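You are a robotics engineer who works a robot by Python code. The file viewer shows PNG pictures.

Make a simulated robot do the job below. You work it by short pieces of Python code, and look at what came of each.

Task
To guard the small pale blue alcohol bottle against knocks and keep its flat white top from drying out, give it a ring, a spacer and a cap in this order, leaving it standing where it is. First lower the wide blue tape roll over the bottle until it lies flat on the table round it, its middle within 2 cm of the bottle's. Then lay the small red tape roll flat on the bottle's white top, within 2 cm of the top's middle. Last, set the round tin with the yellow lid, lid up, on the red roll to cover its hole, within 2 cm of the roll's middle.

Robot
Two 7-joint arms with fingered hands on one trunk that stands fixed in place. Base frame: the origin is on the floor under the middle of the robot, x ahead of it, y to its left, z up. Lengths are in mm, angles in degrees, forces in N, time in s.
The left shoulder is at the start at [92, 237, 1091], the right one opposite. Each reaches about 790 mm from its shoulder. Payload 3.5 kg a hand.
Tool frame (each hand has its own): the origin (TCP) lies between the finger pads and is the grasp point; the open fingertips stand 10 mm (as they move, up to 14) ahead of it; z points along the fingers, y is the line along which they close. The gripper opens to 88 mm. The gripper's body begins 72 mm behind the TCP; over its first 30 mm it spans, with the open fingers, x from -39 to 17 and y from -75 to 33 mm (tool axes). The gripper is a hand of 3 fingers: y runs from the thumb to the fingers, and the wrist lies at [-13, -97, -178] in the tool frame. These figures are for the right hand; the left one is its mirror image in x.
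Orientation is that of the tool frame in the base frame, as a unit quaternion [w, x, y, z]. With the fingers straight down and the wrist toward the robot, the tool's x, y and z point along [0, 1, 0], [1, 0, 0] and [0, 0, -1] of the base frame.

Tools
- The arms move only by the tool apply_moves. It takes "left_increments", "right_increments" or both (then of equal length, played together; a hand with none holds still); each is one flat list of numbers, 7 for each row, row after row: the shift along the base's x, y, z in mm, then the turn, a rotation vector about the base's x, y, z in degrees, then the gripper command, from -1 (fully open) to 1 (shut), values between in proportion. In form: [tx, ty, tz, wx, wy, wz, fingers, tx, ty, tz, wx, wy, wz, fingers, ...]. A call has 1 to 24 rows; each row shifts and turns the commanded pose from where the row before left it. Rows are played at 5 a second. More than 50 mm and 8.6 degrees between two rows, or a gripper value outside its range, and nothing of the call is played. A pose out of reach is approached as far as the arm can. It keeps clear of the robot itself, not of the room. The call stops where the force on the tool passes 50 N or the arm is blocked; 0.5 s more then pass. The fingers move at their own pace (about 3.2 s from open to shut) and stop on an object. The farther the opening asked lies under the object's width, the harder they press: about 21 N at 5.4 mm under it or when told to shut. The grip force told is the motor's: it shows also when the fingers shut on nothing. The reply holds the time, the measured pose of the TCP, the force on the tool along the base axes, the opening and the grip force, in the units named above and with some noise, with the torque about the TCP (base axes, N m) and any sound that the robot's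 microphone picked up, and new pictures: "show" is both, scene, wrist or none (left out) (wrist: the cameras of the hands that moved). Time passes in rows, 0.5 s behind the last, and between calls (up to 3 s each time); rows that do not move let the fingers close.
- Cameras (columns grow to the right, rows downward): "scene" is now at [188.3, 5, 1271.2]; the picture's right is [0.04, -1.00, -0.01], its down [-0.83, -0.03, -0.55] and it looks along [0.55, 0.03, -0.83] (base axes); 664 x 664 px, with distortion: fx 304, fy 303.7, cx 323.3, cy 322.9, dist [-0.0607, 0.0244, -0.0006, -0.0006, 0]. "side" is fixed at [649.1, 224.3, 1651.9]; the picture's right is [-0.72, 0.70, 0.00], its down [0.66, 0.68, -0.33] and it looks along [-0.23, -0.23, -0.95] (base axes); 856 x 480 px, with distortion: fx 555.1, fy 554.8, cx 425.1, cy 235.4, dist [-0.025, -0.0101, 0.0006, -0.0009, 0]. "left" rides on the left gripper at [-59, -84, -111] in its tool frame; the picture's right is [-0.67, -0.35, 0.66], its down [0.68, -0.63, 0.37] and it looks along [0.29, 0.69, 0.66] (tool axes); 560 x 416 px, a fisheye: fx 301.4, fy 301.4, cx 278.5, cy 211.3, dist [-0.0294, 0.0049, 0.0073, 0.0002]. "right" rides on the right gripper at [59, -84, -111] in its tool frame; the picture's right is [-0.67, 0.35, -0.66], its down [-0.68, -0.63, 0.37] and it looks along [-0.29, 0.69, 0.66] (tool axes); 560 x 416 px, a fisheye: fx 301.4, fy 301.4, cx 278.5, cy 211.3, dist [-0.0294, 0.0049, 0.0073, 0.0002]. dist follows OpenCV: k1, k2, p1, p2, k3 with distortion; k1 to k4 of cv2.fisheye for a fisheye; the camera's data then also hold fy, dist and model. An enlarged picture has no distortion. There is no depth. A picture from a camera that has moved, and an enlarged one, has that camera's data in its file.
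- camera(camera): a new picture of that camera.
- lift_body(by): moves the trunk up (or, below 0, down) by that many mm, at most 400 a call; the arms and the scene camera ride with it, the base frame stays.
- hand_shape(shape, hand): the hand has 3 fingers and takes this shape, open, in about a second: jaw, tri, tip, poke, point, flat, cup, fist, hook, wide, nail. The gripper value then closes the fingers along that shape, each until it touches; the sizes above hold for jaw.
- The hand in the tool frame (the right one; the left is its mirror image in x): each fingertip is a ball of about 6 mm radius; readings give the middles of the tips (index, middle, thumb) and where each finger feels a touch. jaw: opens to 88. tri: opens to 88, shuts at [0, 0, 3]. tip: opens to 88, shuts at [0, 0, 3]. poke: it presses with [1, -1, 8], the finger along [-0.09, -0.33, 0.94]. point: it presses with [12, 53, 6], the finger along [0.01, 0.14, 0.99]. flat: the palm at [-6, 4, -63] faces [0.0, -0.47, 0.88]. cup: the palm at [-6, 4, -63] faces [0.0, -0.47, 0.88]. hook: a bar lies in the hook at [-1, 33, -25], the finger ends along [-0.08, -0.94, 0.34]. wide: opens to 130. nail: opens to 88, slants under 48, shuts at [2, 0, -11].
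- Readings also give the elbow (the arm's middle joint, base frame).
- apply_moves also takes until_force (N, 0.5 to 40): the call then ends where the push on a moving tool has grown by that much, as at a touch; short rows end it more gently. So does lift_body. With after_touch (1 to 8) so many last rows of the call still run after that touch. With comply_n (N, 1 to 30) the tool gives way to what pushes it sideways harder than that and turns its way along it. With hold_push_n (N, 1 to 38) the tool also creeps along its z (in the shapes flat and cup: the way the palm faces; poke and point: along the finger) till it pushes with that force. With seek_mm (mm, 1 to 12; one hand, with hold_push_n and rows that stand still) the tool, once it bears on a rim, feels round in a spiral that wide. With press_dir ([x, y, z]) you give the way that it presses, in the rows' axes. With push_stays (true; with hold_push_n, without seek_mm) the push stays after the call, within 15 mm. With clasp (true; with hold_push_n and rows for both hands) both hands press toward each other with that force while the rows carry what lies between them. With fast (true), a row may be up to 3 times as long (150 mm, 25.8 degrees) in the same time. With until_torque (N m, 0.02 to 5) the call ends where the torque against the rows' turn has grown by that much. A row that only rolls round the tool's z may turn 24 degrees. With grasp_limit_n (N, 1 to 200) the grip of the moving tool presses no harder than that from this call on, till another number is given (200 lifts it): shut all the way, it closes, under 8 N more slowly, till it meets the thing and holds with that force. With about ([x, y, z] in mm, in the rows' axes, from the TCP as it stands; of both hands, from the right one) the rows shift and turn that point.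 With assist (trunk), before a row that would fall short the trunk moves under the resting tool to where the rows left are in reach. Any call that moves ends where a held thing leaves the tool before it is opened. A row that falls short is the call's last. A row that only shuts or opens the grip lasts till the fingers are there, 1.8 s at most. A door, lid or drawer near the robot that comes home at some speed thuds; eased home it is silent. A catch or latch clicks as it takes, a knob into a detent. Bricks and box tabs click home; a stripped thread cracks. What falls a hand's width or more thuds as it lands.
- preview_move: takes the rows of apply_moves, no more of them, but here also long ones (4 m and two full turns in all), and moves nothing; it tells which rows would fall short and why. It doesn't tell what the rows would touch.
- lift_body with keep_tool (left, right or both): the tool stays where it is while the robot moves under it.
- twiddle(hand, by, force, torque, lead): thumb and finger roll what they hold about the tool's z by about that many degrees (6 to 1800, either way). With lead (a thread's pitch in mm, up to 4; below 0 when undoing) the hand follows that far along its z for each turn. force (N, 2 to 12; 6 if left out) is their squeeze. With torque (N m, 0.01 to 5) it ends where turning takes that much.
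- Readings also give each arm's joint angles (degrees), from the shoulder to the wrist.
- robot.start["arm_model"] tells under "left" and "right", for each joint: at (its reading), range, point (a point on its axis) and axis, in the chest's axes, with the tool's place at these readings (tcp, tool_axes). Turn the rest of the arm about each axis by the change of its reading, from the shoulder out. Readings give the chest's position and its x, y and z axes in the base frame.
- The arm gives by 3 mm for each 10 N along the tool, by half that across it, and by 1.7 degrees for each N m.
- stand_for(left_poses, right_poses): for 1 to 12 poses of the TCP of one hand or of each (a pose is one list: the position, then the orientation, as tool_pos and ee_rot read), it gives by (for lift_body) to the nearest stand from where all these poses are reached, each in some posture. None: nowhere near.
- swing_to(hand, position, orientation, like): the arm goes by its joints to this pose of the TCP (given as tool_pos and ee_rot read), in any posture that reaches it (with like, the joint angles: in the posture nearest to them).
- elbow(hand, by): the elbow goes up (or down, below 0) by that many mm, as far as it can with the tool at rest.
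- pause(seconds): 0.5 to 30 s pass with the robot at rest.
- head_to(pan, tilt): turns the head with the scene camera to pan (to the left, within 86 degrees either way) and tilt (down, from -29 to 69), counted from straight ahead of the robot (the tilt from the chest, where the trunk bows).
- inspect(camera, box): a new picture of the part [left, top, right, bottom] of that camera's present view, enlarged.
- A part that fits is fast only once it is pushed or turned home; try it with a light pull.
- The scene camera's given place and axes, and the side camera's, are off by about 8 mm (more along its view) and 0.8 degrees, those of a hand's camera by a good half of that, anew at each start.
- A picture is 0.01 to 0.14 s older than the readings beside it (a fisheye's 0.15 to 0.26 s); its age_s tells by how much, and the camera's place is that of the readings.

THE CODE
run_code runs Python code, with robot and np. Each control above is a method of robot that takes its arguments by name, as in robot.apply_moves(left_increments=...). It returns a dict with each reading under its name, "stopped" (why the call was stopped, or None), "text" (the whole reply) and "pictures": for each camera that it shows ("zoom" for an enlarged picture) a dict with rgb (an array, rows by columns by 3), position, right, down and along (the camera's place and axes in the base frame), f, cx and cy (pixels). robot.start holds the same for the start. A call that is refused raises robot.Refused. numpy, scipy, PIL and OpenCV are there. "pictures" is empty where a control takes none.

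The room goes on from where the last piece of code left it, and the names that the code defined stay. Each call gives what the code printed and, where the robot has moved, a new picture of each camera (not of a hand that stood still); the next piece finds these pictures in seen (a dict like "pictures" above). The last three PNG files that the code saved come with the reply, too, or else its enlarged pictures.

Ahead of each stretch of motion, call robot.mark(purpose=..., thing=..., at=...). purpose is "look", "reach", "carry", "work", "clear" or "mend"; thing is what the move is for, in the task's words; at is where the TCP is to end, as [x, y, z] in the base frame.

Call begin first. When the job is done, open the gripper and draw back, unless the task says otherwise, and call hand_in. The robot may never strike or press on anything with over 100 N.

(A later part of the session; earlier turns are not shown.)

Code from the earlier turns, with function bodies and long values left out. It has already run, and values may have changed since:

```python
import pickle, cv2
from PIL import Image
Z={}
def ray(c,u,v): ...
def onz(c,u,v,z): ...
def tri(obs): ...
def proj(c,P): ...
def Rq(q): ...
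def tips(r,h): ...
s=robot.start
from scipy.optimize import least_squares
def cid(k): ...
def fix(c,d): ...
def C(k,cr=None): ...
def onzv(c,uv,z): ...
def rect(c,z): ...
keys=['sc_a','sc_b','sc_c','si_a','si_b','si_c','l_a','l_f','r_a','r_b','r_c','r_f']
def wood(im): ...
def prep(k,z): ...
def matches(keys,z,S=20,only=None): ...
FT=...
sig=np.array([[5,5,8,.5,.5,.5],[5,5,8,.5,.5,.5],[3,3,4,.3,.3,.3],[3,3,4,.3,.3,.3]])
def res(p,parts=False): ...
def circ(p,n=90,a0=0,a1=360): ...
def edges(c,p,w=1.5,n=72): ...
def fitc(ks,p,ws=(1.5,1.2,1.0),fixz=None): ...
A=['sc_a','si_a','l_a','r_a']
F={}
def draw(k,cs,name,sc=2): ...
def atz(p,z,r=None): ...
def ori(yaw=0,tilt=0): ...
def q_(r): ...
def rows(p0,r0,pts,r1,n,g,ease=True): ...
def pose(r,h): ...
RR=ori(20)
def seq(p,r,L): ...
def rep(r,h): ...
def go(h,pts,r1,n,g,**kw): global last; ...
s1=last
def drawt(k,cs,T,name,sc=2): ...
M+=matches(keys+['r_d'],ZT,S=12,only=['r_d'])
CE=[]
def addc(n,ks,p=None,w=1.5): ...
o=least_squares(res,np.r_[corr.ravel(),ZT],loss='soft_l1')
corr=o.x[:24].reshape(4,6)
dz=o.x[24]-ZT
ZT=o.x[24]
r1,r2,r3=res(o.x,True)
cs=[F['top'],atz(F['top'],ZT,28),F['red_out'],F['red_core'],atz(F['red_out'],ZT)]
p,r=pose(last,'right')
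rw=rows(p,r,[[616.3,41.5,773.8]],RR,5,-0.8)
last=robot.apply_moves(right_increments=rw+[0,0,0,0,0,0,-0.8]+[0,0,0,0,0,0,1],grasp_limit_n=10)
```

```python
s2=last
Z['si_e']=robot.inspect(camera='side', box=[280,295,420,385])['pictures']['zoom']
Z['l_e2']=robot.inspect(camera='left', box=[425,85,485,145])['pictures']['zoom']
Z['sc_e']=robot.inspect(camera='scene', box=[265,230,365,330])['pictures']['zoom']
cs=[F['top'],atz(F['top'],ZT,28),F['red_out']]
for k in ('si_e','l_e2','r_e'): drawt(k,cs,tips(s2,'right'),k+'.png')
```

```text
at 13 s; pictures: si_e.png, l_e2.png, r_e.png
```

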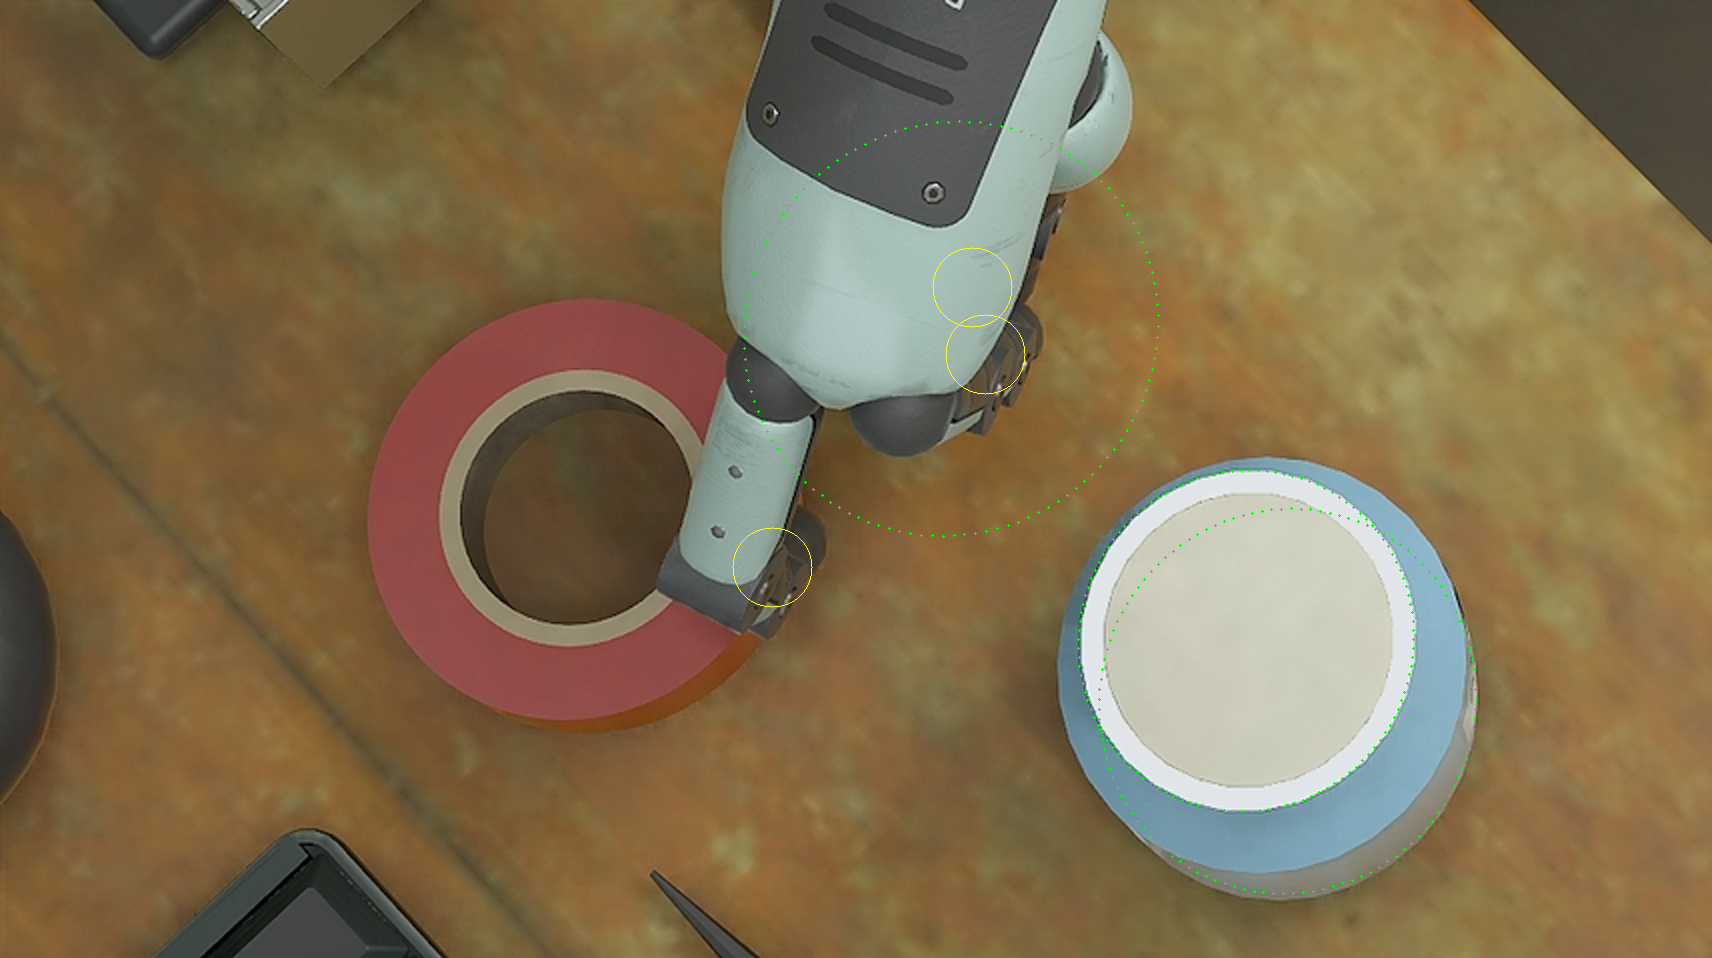

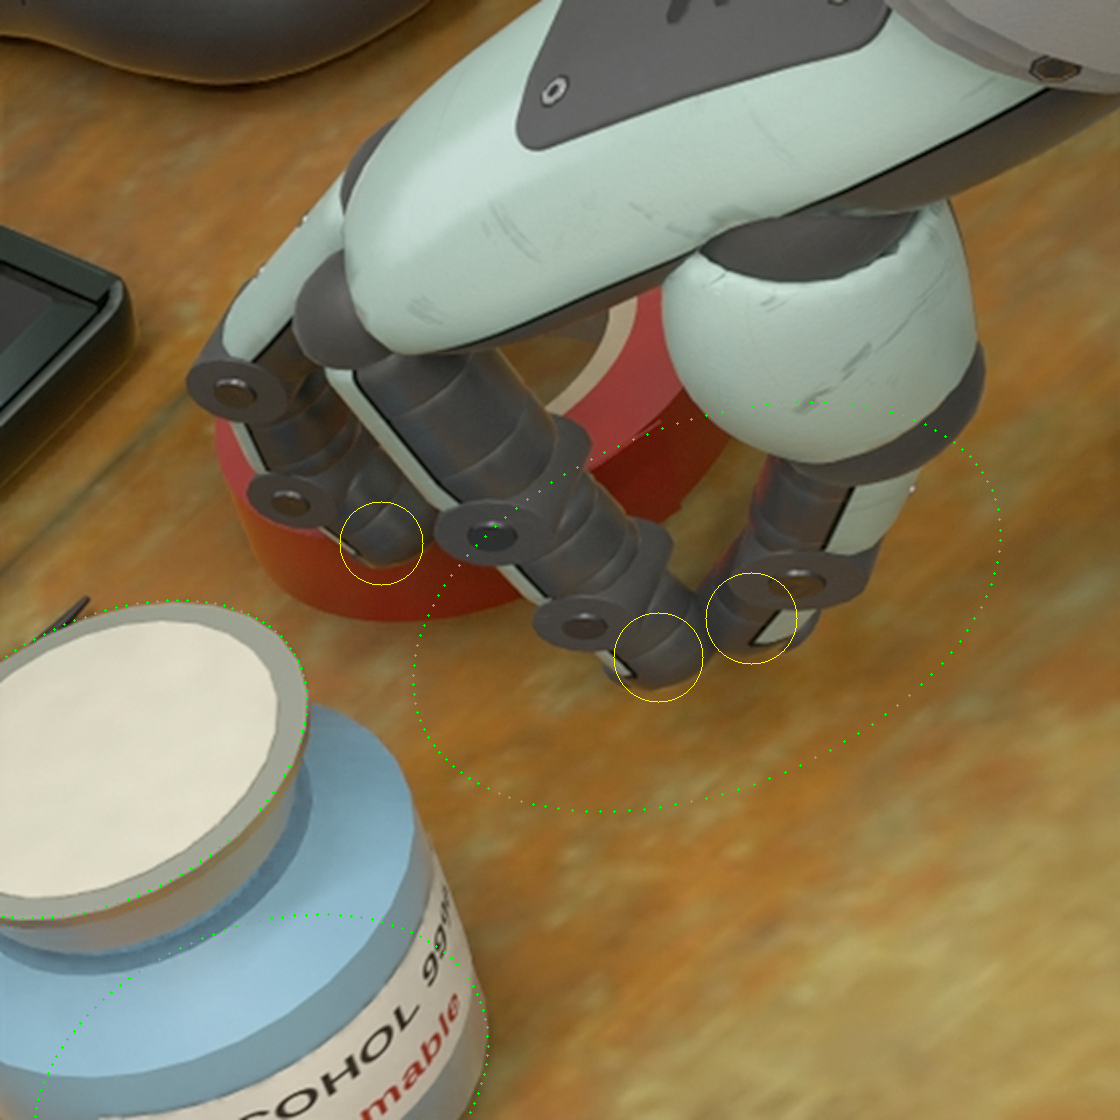

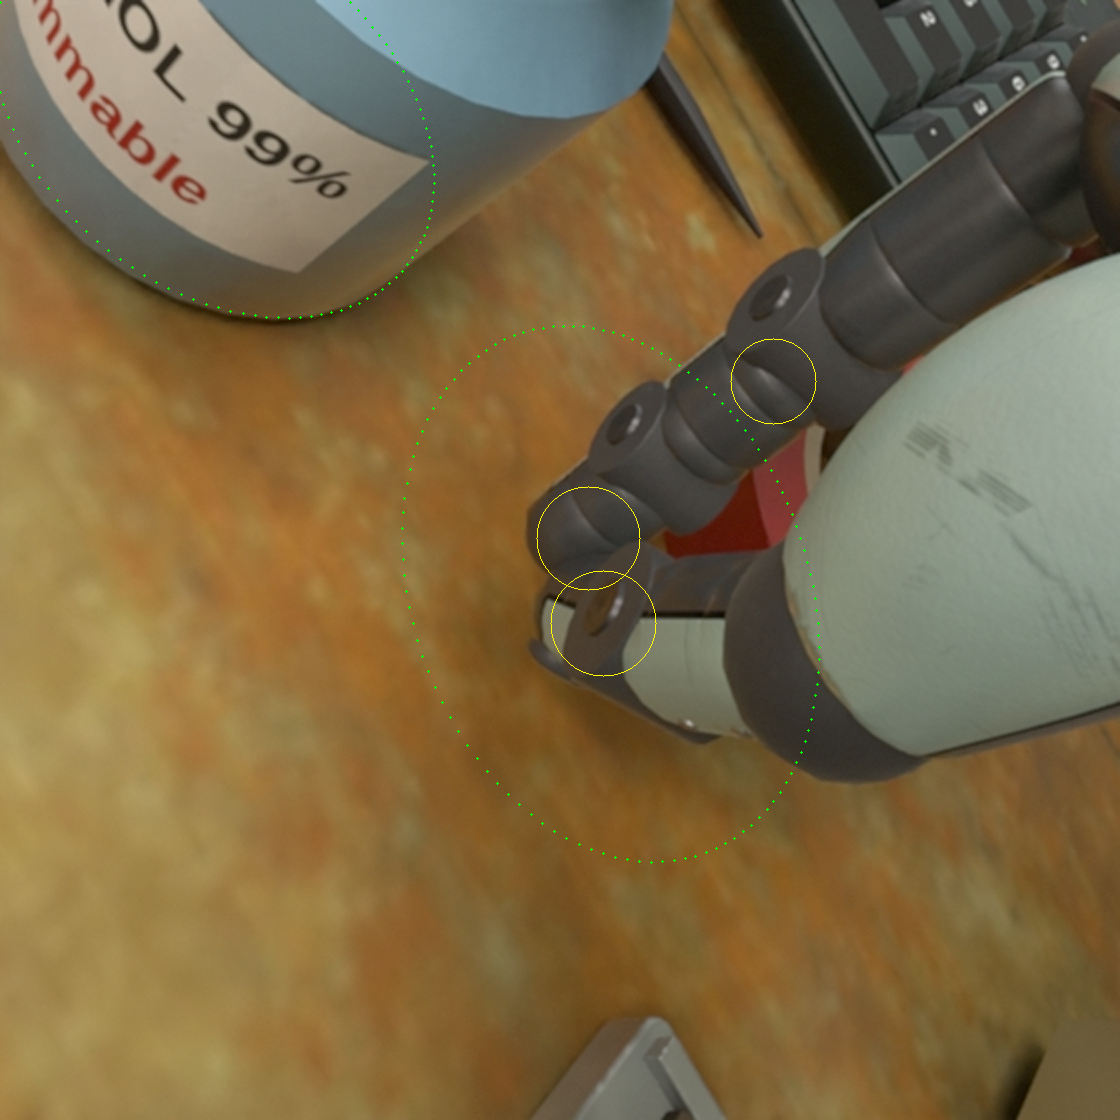

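```python
T2=tips(s2,'right');print(T2)
h=lambda u,v:((u-.5)/2,(v-.5)/2)
print('middle',tri([(C('si_e'),*h(789,543)),(C('l_e2'),*h(381,527))]))
print('index',tri([(C('si_e'),*h(1005,337)),(C('l_e2'),*h(657,645)),(C('r_e'),*h(582,530))]))
drawt('sc_e',[F['top']],T2,'sc_e.png')
Z['r_e2']=robot.inspect(camera='right', box=[120,10,330,220])['pictures']['zoom']
drawt('r_e2',[F['top'],F['topw'],atz(F['top'],ZT,28)],T2,'r_e2.png')
r=robot.camera(camera='side');print(r.keys(),r['text'])
```

```text
[[615.56  47.55 773.8 ]
 [658.95  48.61 775.4 ]
 [610.09  39.1  774.54]]
middle (array([654.8,  49.9, 783.6]), [0.6, 0.6])
index (array([612.1,  49.1, 779.1]), [0.4, 1.3, 1.3])
dict_keys(['stopped', 'text', 'taken', 'pictures']) taken
at 16 s; pictures: sc_e.png, r_e2.png
```

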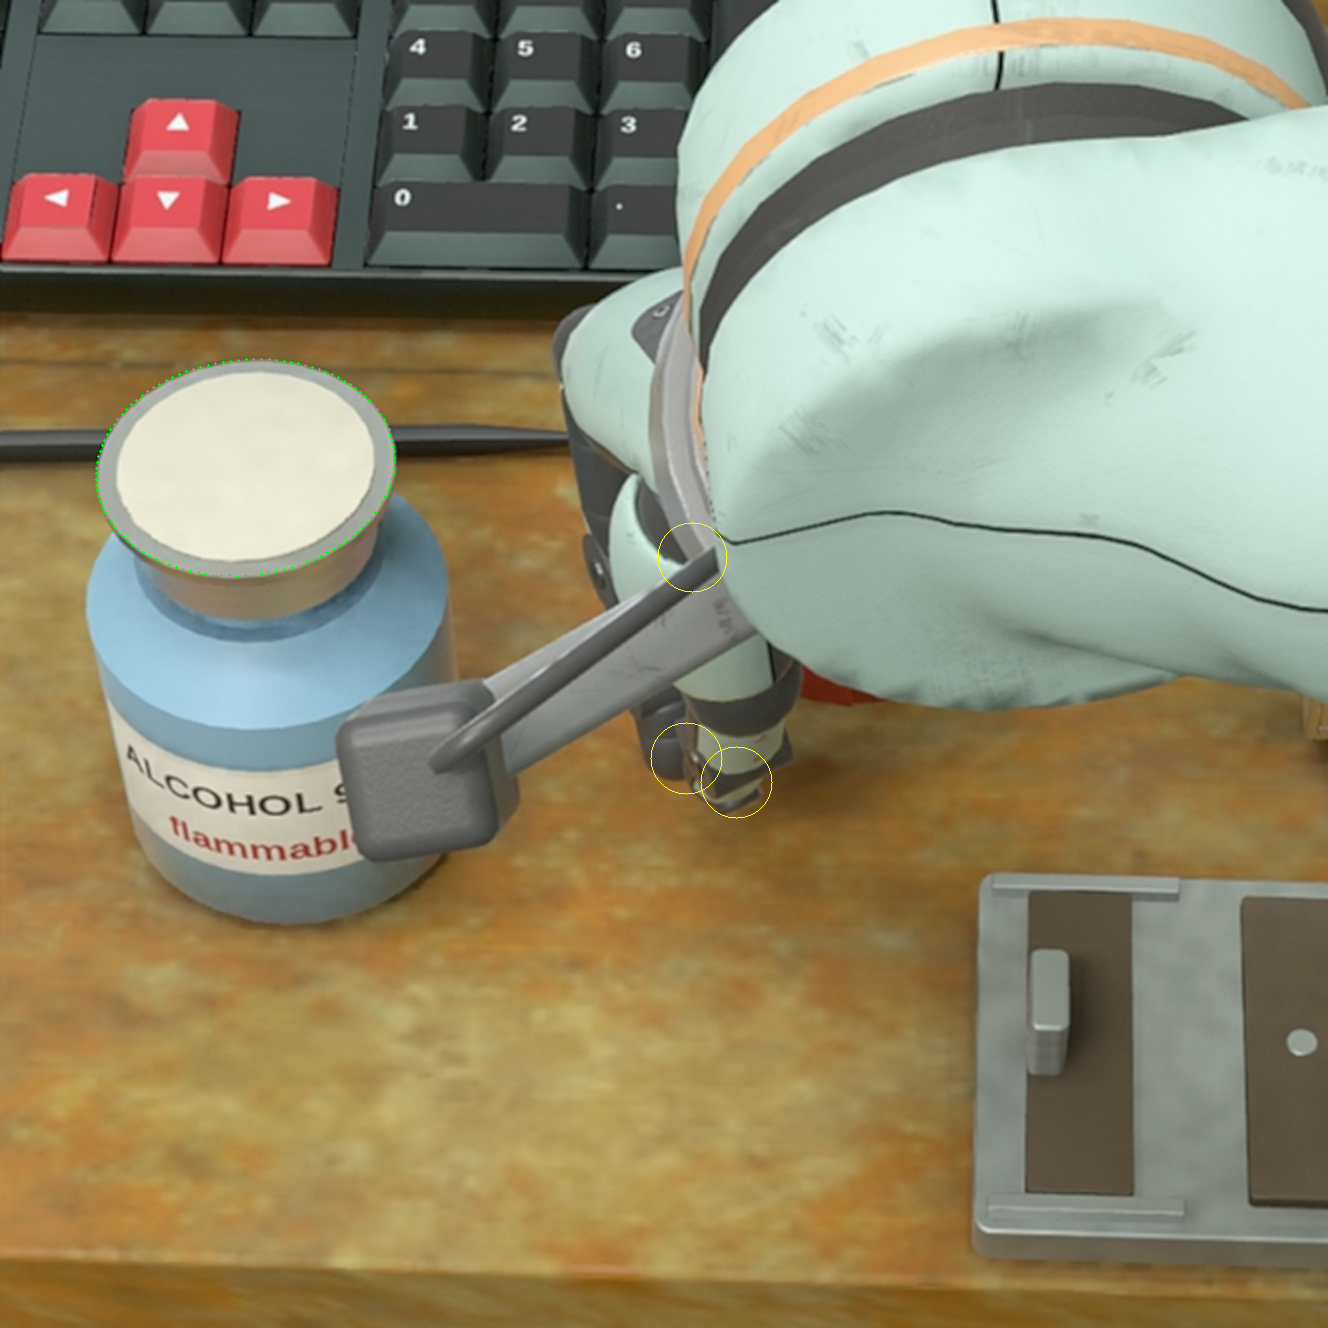

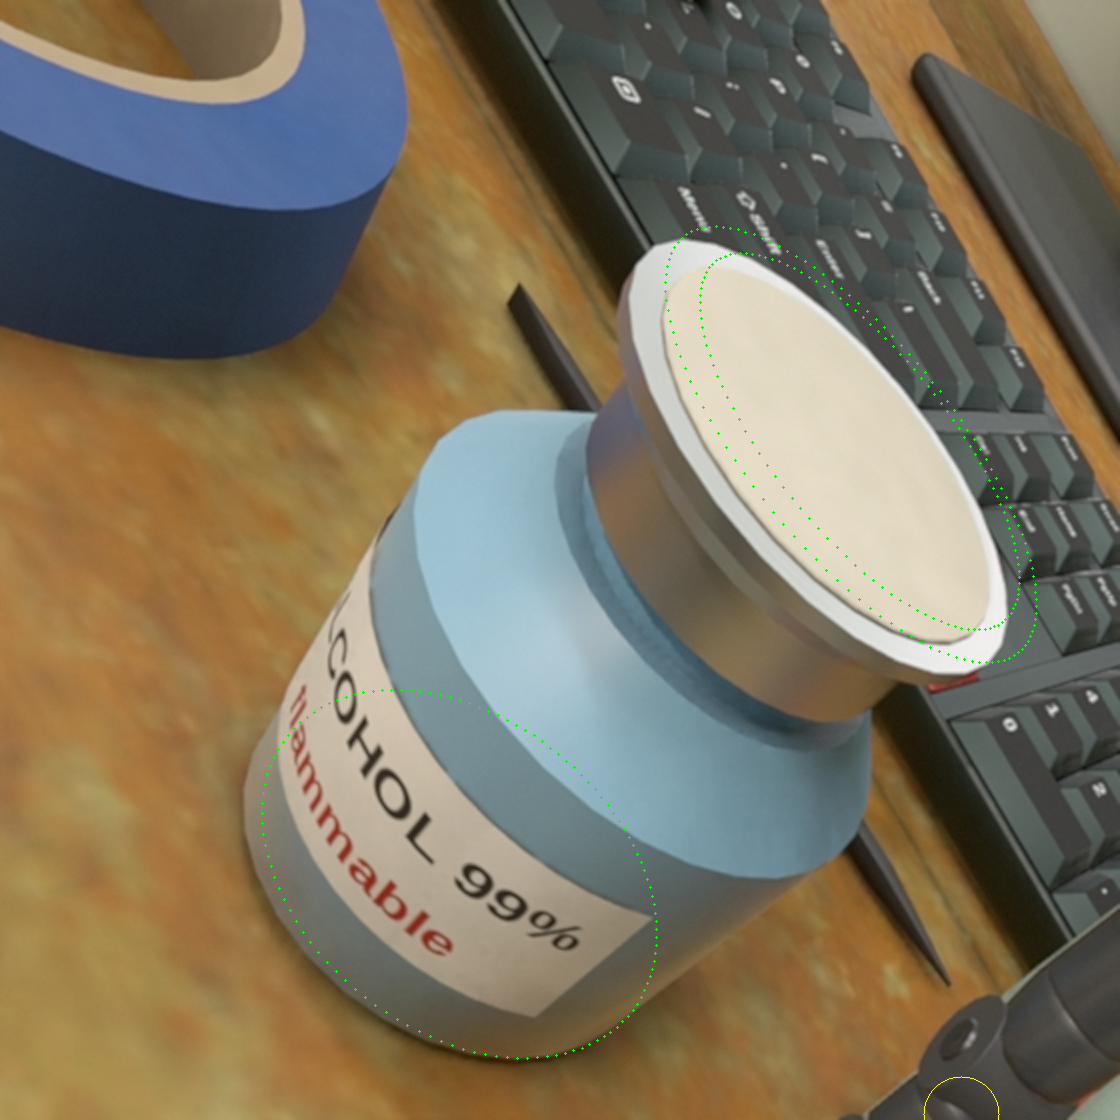

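```python
for k in Z: print(k,Z[k]['position'],Z[k]['along']*100)
for st in (s,s1,s2):
    p,r=pose(st,'right');print(p+r.apply([59,-84,-111]))
p,r=pose(s,'left');print(p+r.apply([-59,-84,-111]))
q=onz(C('si_e'),*h(578,508),776.5);print(q)
print(fitc(['si_e'],[q[0],q[1],776.5,20.2],fixz=776.5),fitc(['si_e'],[q[0],q[1],776.5,30.7],fixz=776.5))
rn=fitc(['si_e'],[q[0],q[1],776.5,20.2],fixz=776.5)[0]
drawt('l_e2',[rn,atz(rn,776.5,30.7),atz(rn,ZT,30.7)],[], 'a.png')
```

```text
sc_a [ 188.3    5.  1271.2] [ 55.3    3.18 -83.26]
si_a [ 649.1  224.3 1651.9] [-22.8  -23.37 -94.52]
sc_b [ 188.3    5.  1271.2] [ 55.3    3.18 -83.26]
si_b [ 649.1  224.3 1651.9] [-22.8  -23.37 -94.52]
l_a [ 349.1  240.1 1190.5] [ 69.33  28.53 -66.18]
r_a [ 418.7  -38.6 1207.3] [ 69.4  -28.67 -66.04]
r_b [ 418.7  -38.6 1207.3] [ 69.4  -28.67 -66.04]
l_b [ 349.1  240.1 1190.5] [ 69.33  28.53 -66.18]
si_rh [ 649.1  224.3 1651.9] [-22.8  -23.37 -94.52]
si_lh [ 649.1  224.3 1651.9] [-22.8  -23.37 -94.52]
sc_rh [ 188.3    5.  1271.2] [ 55.3    3.18 -83.26]
r_f [ 418.7  -38.6 1207.3] [ 69.4  -28.67 -66.04]
l_f [ 349.1  240.1 1190.5] [ 69.33  28.53 -66.18]
sc_lh [ 188.3    5.  1271.2] [ 55.3    3.18 -83.26]
si_c [ 649.1  224.3 1651.9] [-22.8  -23.37 -94.52]
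sc_c [ 188.3    5.  1271.2] [ 55.3    3.18 -83.26]
r_c [ 418.7  -38.6 1207.3] [ 69.4  -28.67 -66.04]
r_d [517.9  67.5 923.2] [ 74.89  -3.21 -66.19]
sc_d [ 188.8    5.7 1271.1] [ 55.26   3.13 -83.28]
l_d [ 349.2  240.1 1190.5] [ 69.25  28.47 -66.29]
r_e [513.4  69.5 886.5] [ 75.75  -3.22 -65.2 ]
l_e [ 348.8  240.2 1190.7] [ 69.28  28.47 -66.26]
si_e [ 649.1  224.3 1651.9] [-22.8  -23.37 -94.52]
l_e2 [ 348.8  240.2 1190.7] [ 69.28  28.47 -66.26]
sc_e [ 188.1    5.8 1271.2] [ 55.31   3.13 -83.25]
r_e2 [513.4  69.5 886.5] [ 75.76  -3.22 -65.19]
[ 419.67  -39.06 1209.64]
[517.19  66.37 923.79]
[515.1   69.47 886.62]
[ 348.26  240.74 1190.74]
[673.31  22.17 776.5 ]
(array([673.38,  21.8 , 776.5 ,  20.15]), 0.01) (array([673.41,  21.81, 776.5 ,  30.67]), 0.03)
at 16 s; pictures: a.png
```

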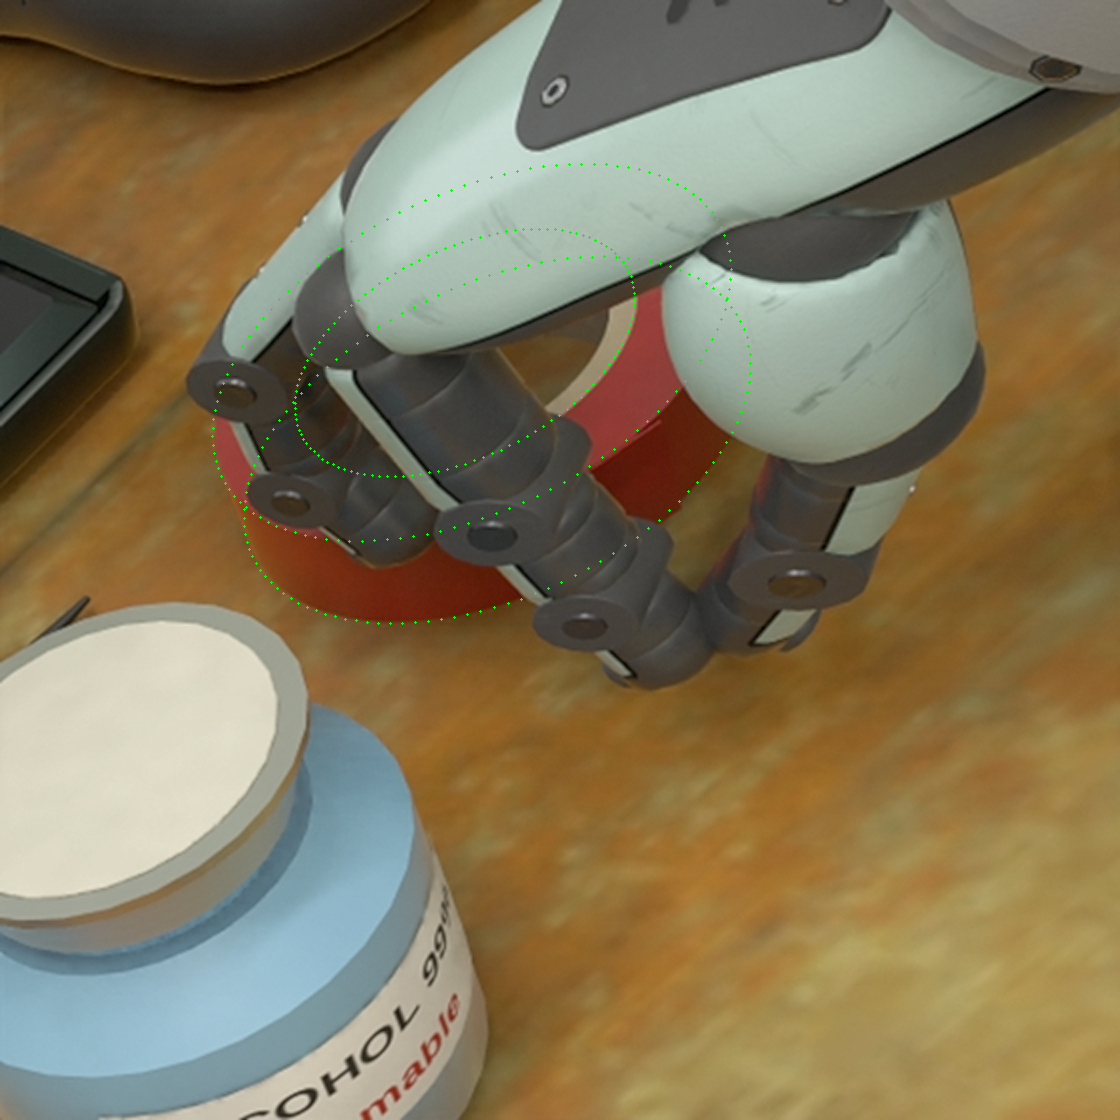

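```python
ST={}   # picture -> state with its own pose noise
for k in Z:
    if k.startswith('r_'): ST[k]='r0'
    if k.startswith('l_'): ST[k]='l0'
for k,v in dict(r_d='r1',r_e='r2',r_e2='r2',l_d='l1',l_e='l2',l_e2='l2',sc_d='s1',sc_e='s2').items(): ST[k]=v
SN={v:np.zeros(6) for v in set(ST.values())}
def C(k,cr=None,sn=None):
    d=(corr if cr is None else cr)[cid(k)]
    if k in ST: d=d+(SN if sn is None else sn).get(ST[k],0)
    return fix(Z[k],d)
F['red2']=rn.copy()
CE=[]
for n in ('blue_core','top','red_core'): addc(n,A)
addc('tin',['sc_b','si_b','r_b'])
def addfree(n,k,p=None,ws=(2,1.5,1,1)):
    p=F[n] if p is None else np.array(p,float)
    q,e=fitc([k],p,ws=ws,fixz=p[2]);print(n,k,q,e);addc(n,[k],q,1.0)
addfree('red_core','r_d');addfree('top','l_d');addfree('red_core','l_d');addfree('top','sc_d');addfree('top','sc_e');addfree('top','si_e');addfree('top','l_e');addfree('red2','si_e')
addfree('top','r_e2',F['top']+[0,0,-2.7,0])
M+=matches(keys+['r_e','r_e2','l_e','l_d','sc_e','sc_d'],ZT,S=12,only=['r_e','r_e2','l_e','l_d','sc_e','sc_d'])
# drop outliers
M2=[]
for a,b,ua,ub in M:
    d=(onzv(C(a),ua,ZT)-onzv(C(b),ub,ZT))[:,:2];ok=np.linalg.norm(d-np.median(d,0),axis=1)<1.0
    i=np.where(ok)[0][::max(1,ok.sum()//12)]
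    if len(i)>2:M2.append((a,b,ua[i],ub[i]))
M=M2
T1=tips(s1,'right')
FT2=[('si_e',T2[[1]],np.array([h(789,543)])),('l_e2',T2[[1,0]],np.array([h(381,527),h(657,645)])),('sc_e',T2[[0]],np.array([h(678,745)])),('l_d',T1[[0,1]],np.array([h(197,712),h(220,676)]))]
TOUCH=[('red2',(np.array(s2['right_tool_pos'])+Rq(s2['right_ee_rot']).apply([-11.2,44.3,8.3]))[2])]
def BA():
    global corr,ZT,SN
    sk=sorted(set(ST.values()));ck=sorted({n for n,_,_ in CE});used={k for m in M for k in m[:2]}|{k for _,k,_ in CE}|{k for k,_,_ in FT+FT2}
    def un(p): return p[:24].reshape(4,6),p[24],dict(zip(sk,p[25:25+6*len(sk)].reshape(-1,6))),dict(zip(ck,p[25+6*len(sk):].reshape(-1,4)))
    def f(p,parts=False):
        cr,zt,sn,cs=un(p);cc={k:C(k,cr,sn) for k in used}
        rob=lambda r:np.sign(r)*np.sqrt(2*(np.sqrt(1+r*r)-1))
        r1=rob(np.concatenate([(onzv(cc[a],ua,zt)-onzv(cc[b],ub,zt))[:,:2].ravel()/0.4 for a,b,ua,ub in M]))
        r4=rob(np.concatenate([(np.linalg.norm(onzv(cc[k],e[::2],cs[n][2])[:,:2]-cs[n][:2],axis=1)-cs[n][3])/0.4 for n,k,e in CE]))
        r2=np.concatenate([((proj(cc[k],T)-uv)*(((T-cc[k]['position'])@cc[k]['along'])/cc[k]['f'])[:,None]).ravel()/1.8 for k,T,uv in FT+FT2])
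        r3=np.r_[(cr/sig).ravel(),np.concatenate([v/[1,1,1,.12,.12,.12] for v in sn.values()])]
        r5=np.array([(cs[n][2]-z)/1.0 for n,z in TOUCH])
        return (r1,r4,r2,r3,r5) if parts else np.concatenate([r1,r4,r2,r3,r5])
    o=least_squares(f,np.r_[corr.ravel(),ZT,np.concatenate([SN.get(k,np.zeros(6)) for k in sk]),np.concatenate([F[n] for n in ck])],max_nfev=25)
    corr,ZT,SN,cs=un(o.x);F.update(cs)
    print(corr,ZT);print(SN);print(cs);P=f(o.x,True);print([round(float(np.sqrt(np.mean(x**2))),2) for x in P],P[2]*1.8)
BA()
```

```text
red_core r_d [616.52  41.52 776.49  20.16] 0.01
top l_d [618.1  113.61 837.27  22.66] 0.09
red_core l_d [616.28  41.27 776.49  20.18] 0.09
top sc_d [617.95 113.37 837.27  22.74] 0.06
top sc_e [617.91 113.41 837.27  22.72] 0.06
top si_e [618.   113.72 837.27  22.69] 0.06
top l_e [618.11 113.63 837.27  22.73] 0.08
red2 si_e [673.38  21.8  776.5   20.15] 0.01
top r_e2 [616.83 114.43 834.57  22.86] 0.06
[[ -4.72  -4.32 -10.27  -0.19   0.07   0.13]
 [  2.21  -3.73   3.36  -0.26  -0.12   0.49]
 [  0.58   2.86  -2.45  -0.04  -0.16   0.1 ]
 [  1.63   2.36   3.11   0.03   0.23   0.04]] 754.4129043168319
{'l0': array([ 0.08,  0.09, -0.02, -0.  , -0.  ,  0.01]), 'l1': array([-0.05,  0.15, -0.1 , -0.  , -0.01,  0.  ]), 'l2': array([ 0.03,  0.08, -0.04, -0.  , -0.01,  0.01]), 'r0': array([0.34, 0.19, 0.5 , 0.04, 0.05, 0.01]), 'r1': array([-1.22,  0.4 , -0.5 , -0.02, -0.04,  0.01]), 'r2': array([ 1.06, -0.32,  0.19, -0.02,  0.03, -0.01]), 's1': array([-0.01,  0.04,  0.03,  0.02, -0.01, -0.  ]), 's2': array([-0.01, -0.09, -0.24,  0.  , -0.  , -0.  ])}
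{'blue_core': array([618.18, 249.69, 779.36,  40.86]), 'red2': array([675.64,  20.72, 769.03,  20.33]), 'red_core': array([618.12,  41.03, 773.43,  20.31]), 'tin': array([ 573.33, -122.95,  772.51,   22.22]), 'top': array([620.03, 113.62, 834.06,  22.86])}
[0.72, 0.36, 0.59, 0.44, 0.0] [ 0.35  0.45 -0.49 -0.7   1.58 -2.12 -0.21  0.77  0.05  0.43 -1.5  -1.04 -0.58  1.25  0.01  0.55 -2.29  0.97  0.91 -0.53 -0.41 -0.76  1.15 -0.02
 -1.47  1.88  1.05  0.99  1.    0.61  1.02  1.73  1.9  -0.12  0.26 -0.33]
at 16 s; pictures: none, as the robot has not moved
```

```python
TOUCH=[('red_core',TOUCH[0][1])]
CE=[c for c in CE if c[0]!='red2']
BA()
zr=F['red_core'][2];q=onz(C('si_e'),*h(578,508),zr)
F['red2']=fitc(['si_e'],[q[0],q[1],zr,20.3],fixz=zr)[0];print(F['red2'])
print(T2,tri([(C('si_e'),*h(789,543)),(C('l_e2'),*h(381,527))]),tri([(C('si_e'),*h(1005,337)),(C('l_e2'),*h(657,645)),(C('r_e'),*h(582,530)),(C('sc_e'),*h(678,745))]))
c=C('si_e')
print('kbd corner',onz(c,*h(305,830),ZT+15),'spudger',onz(c,*h(653,873),ZT+3),'mouse',onz(c,*h(55,620),ZT+12),'shield',onz(c,*h(322,92),ZT+8),onz(c,*h(420,0),ZT+8),onz(c,*h(255,35),ZT+50))
```

```text
[[ -4.52  -3.76 -10.3   -0.19   0.09   0.16]
 [  1.32  -2.84   1.73  -0.26  -0.11   0.53]
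 [  0.49   3.3   -1.55  -0.02  -0.15   0.13]
 [  1.34   2.84   4.69  -0.     0.23   0.06]] 751.8192168776472
{'l0': array([0.08, 0.11, 0.01, 0.  , 0.  , 0.01]), 'l1': array([-0.05,  0.16, -0.08, -0.  , -0.01,  0.  ]), 'l2': array([ 0.03,  0.09, -0.03, -0.  , -0.01,  0.01]), 'r0': array([ 0.81,  0.06, -0.13,  0.05,  0.06,  0.01]), 'r1': array([-1.4 ,  0.43, -0.14, -0.02, -0.05,  0.01]), 'r2': array([ 0.74, -0.18,  0.57, -0.03,  0.03, -0.02]), 's1': array([-0.  ,  0.04,  0.04,  0.02, -0.01, -0.  ]), 's2': array([-0.01, -0.08, -0.24,  0.01, -0.  , -0.  ])}
{'blue_core': array([619.74, 250.16, 776.88,  41.03]), 'red_core': array([619.54,  40.6 , 770.9 ,  20.4 ]), 'tin': array([ 574.42, -124.06,  770.  ,   22.32]), 'top': array([621.49, 113.5 , 831.82,  22.96])}
[0.72, 0.37, 0.58, 0.45, 1.87] [ 0.18 -0.05 -0.62 -1.15  1.21 -2.02 -0.23  0.36 -0.01  0.08 -1.24 -0.96 -1.1   0.8  -0.52  0.11 -2.75  0.55  0.4  -1.13 -0.92 -1.37  0.72 -0.63
 -0.37  0.73  1.43  0.29  1.48 -0.07  0.47  1.16  2.26 -0.83  0.63 -1.06]
[677.11  21.19 770.9   20.33]
[[615.56  47.55 773.8 ]
 [658.95  48.61 775.4 ]
 [610.09  39.1  774.54]] (array([658.4,  49.4, 778. ]), [0.6, 0.6]) (array([615.4,  48.4, 775.6]), [0.4, 0.6, 0.3, 0.4])
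kbd corner [736.59  27.54 766.82] spudger [705.23  65.98 754.82] mouse [743.5  -22.54 763.82] shield [663.42 -56.4  759.82] [643.26 -56.69 759.82] [664.05 -56.66 801.82]
at 16 s; pictures: none, as the robot has not moved
```

```python
RR=ori(32)
tg=np.r_[F['red2'][:2],765]+RR.apply([1.0,0,0]);print(tg)
robot.mark(purpose='mend',thing='small red tape roll',at=tg.round(1).tolist())
p,r=pose(last,'right')
rw=rows(p,r,[[p[0],p[1],808],[p[0]+10,p[1]-3,808],[tg[0],tg[1],806],[tg[0],tg[1],792]],RR,12,-0.78)
rw[6]=1
last=robot.apply_moves(right_increments=rw);rep(last,'right');s3=last
Z['r_g']=robot.inspect(camera='right', box=[150,150,360,360])['pictures']['zoom']
Z['si_g']=robot.inspect(camera='side', box=[260,300,400,390])['pictures']['zoom']
Z['l_g']=robot.inspect(camera='left', box=[405,60,475,130])['pictures']['zoom']
rn=F['red2']
for k in ('r_g','si_g','l_g'): drawt(k,[rn,atz(rn,rn[2],31),atz(rn,ZT,31)],tips(last,'right'),k+'.png')
```

```text
[676.58  22.03 765.  ]
t 19.4 stopped None
  tool_pos [676.9, 22.1, 790.1]
  ee_rot [-0.004, 0.482, 0.876, -0.003]
  wrist_force [0.3, 0.3, 0.0]
  moment [0.01, 0.01, 0.01]
  width 76.6
  grip_force 0.0
  fingertips [[4.3, 45.0, 4.1], [-9.6, 45.4, 3.1], [-0.3, -45.8, 2.0]]
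  joint angles [85.3, 20.3, -68.7, 51.1, 78.6, -55.0, 34.9]
  elbow [389.5, -226.7, 1018.1]
  {"right joints allow a turn about the tool's z of": [60.0, -30.0], 'chest position': [37.2, 1.3, 1091.4]}
at 19 s; pictures: scene, right, side, r_g.png, si_g.png, l_g.png
```

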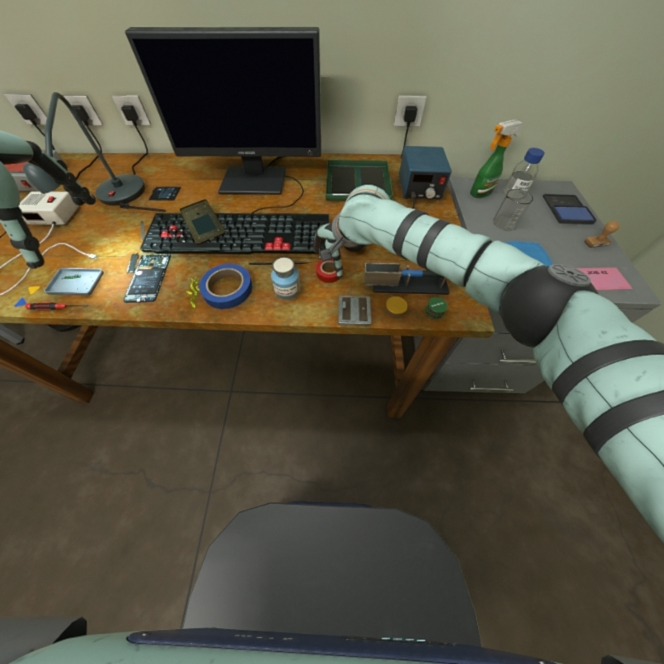

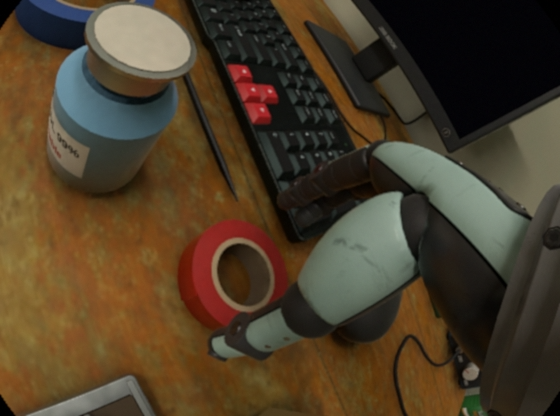

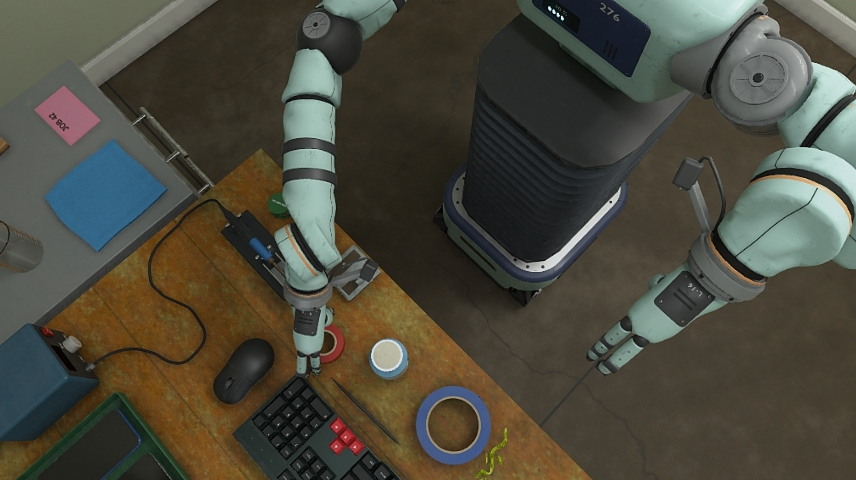

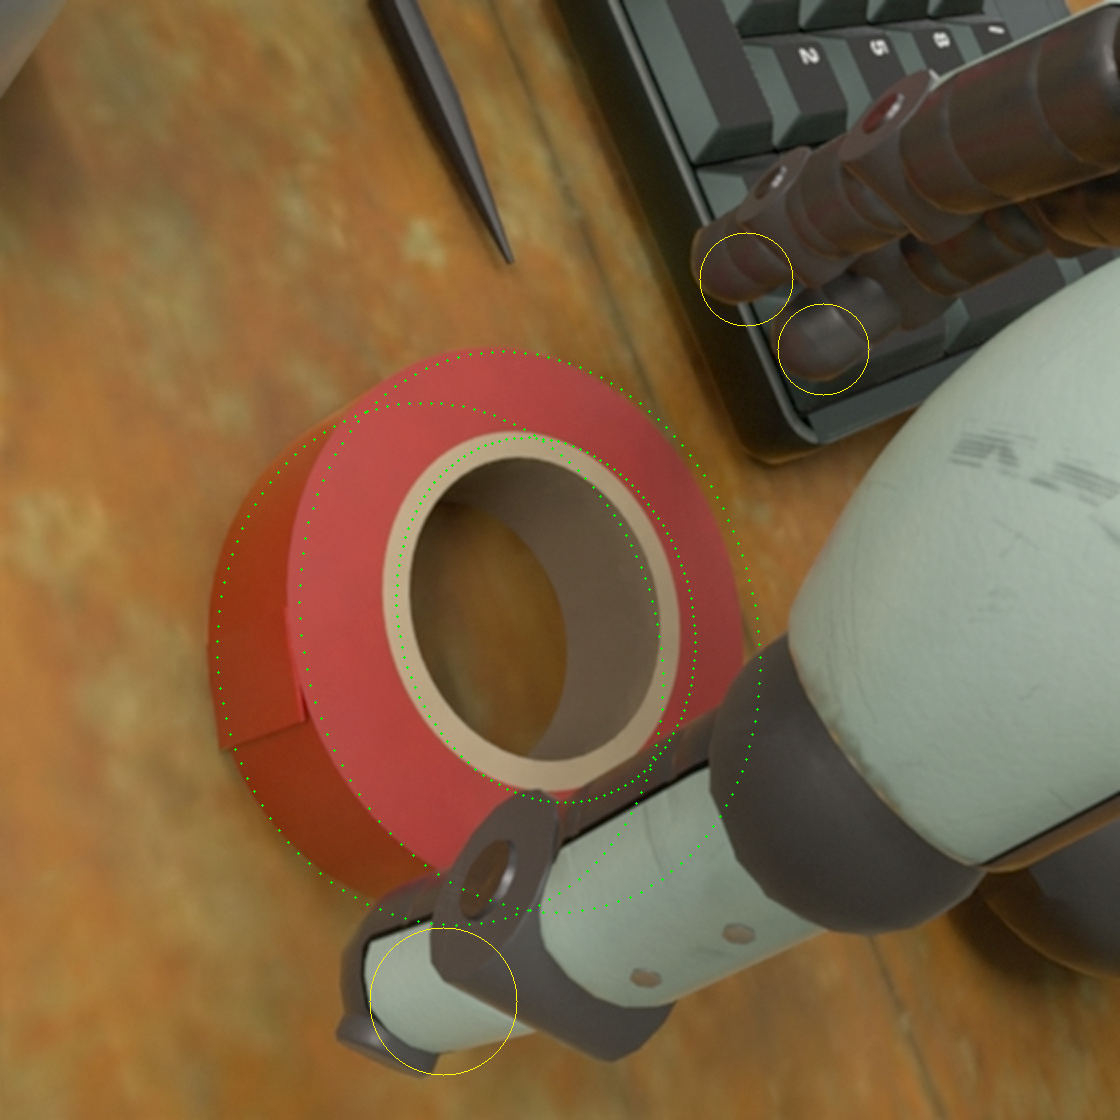

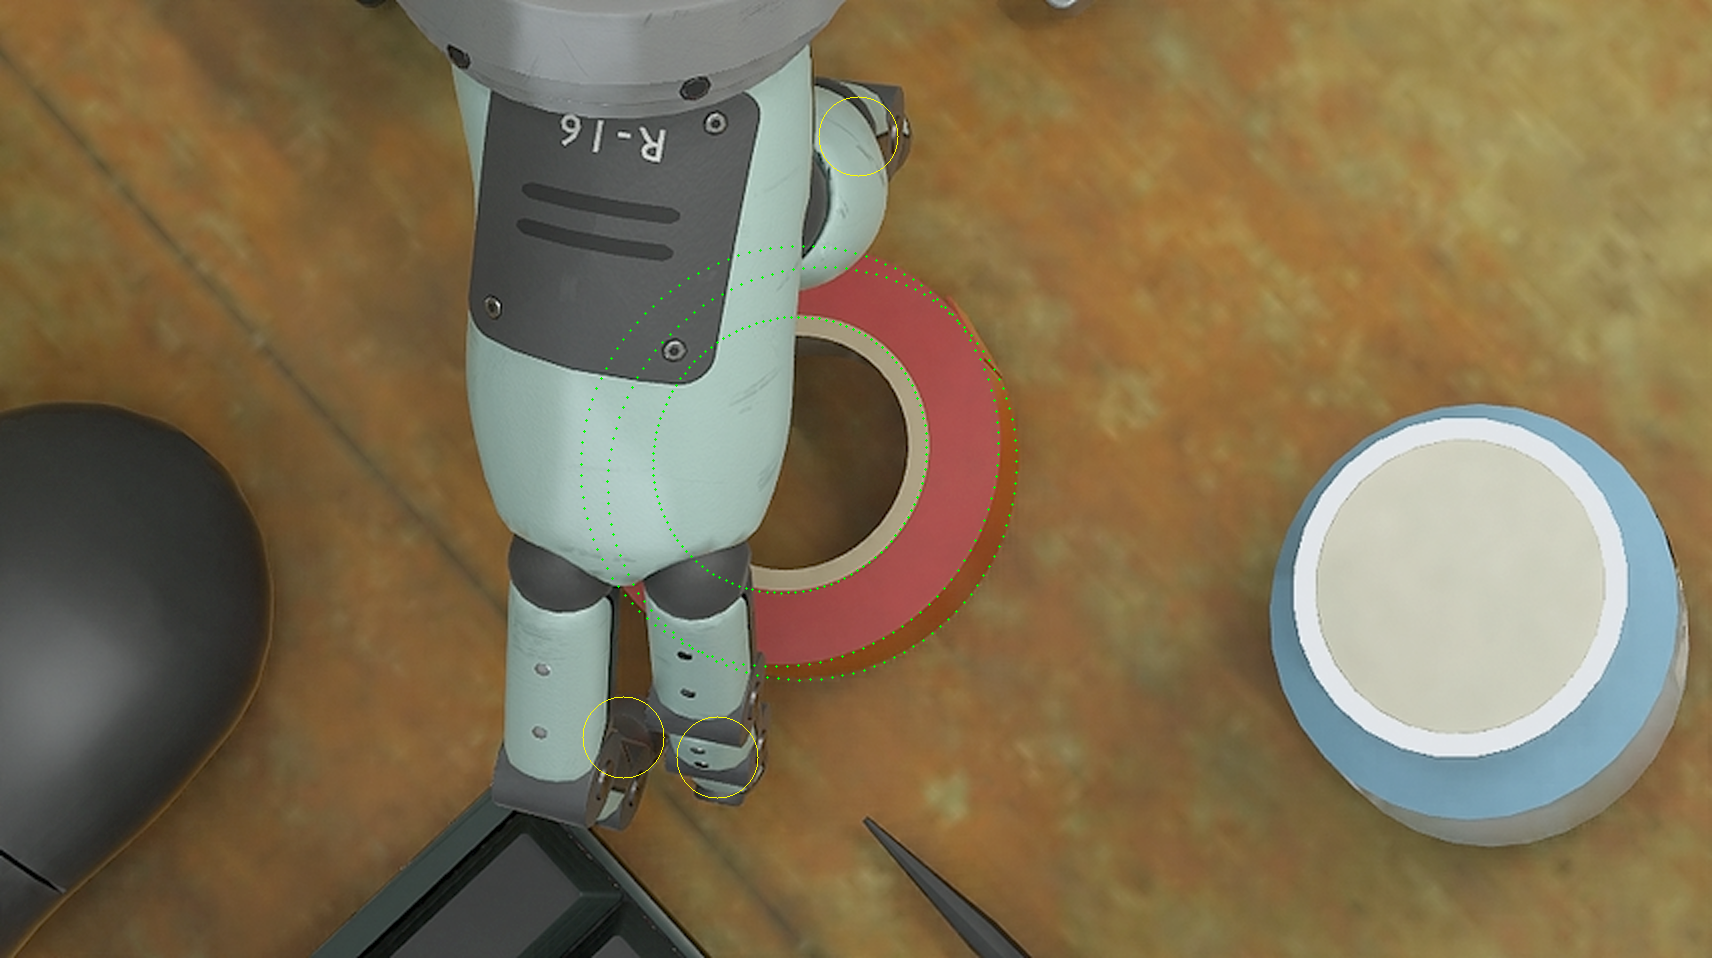

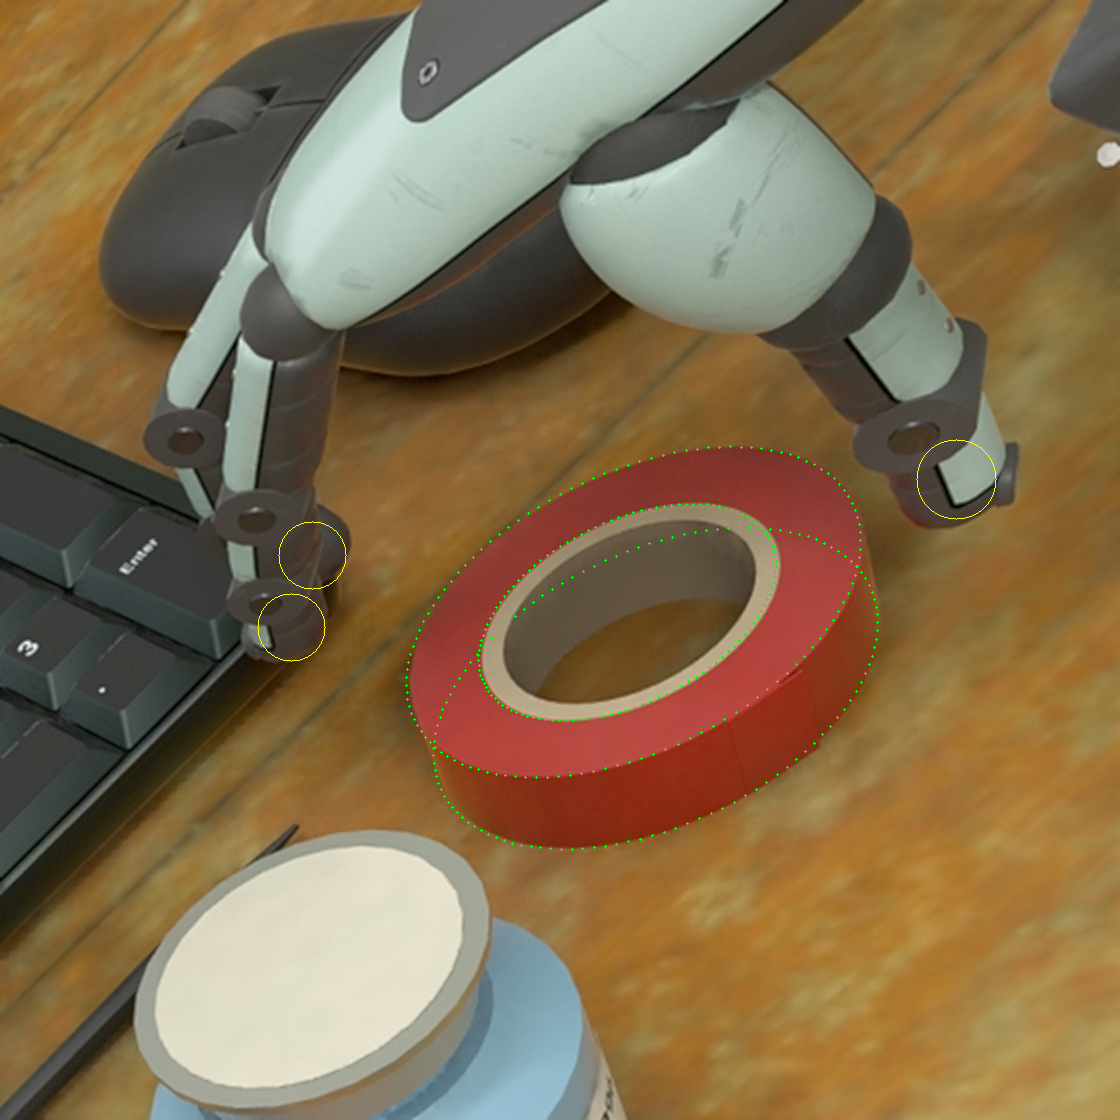

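```python
G=lambda w,full=88:1-2*w/full
p,r=pose(last,'right')
rw=rows(p,r,[p+[-0.6,0.2,-25.8]],r,4,-0.78)
last=robot.apply_moves(right_increments=rw+[0,0,0,0,0,0,-0.78]+[0,0,0,0,0,0,G(55)]+[0,0,0,0,0,0,G(55)],grasp_limit_n=7);rep(last,'right');s4=last
Z['r_h']=robot.inspect(camera='right', box=[170,150,380,360])['pictures']['zoom']
Z['si_h']=robot.inspect(camera='side', box=[260,300,400,390])['pictures']['zoom']
Z['l_h']=robot.inspect(camera='left', box=[405,60,475,130])['pictures']['zoom']
for k in ('r_h','si_h','l_h'): drawt(k,[rn,atz(rn,rn[2],31),atz(rn,ZT,31)],tips(last,'right'),k+'.png')
```

```text
t 22.1 stopped None
  tool_pos [677.7, 21.5, 763.5]
  ee_rot [-0.003, 0.482, 0.876, -0.003]
  wrist_force [-0.4, 0.3, 0.0]
  moment [-0.01, 0.02, 0.04]
  width 56.4
  grip_force 5.6
  fingertips [[4.3, 35.3, 3.5], [-9.8, 35.3, 2.8], [-0.4, -33.0, 3.1]]
  joint angles [83.3, 18.0, -68.9, 47.3, 77.0, -51.8, 32.1]
  elbow [383.2, -221.3, 1001.8]
  {'left_mean force': [-0.07, 0.06, -0.1], 'right_mean force': [0.08, 0.0, 0.06], 'right_touch': [[3.9, 30.7, 2.5], [-9.6, 30.4, 3.2], [-0.2, -29.6, 2.9]], "right joints allow a turn about the tool's z of": [60.0, -20.0], 'chest position': [37.2, 1.4, 1091.4]}
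at 22 s; pictures: scene, right, side, r_h.png, si_h.png, l_h.png
```

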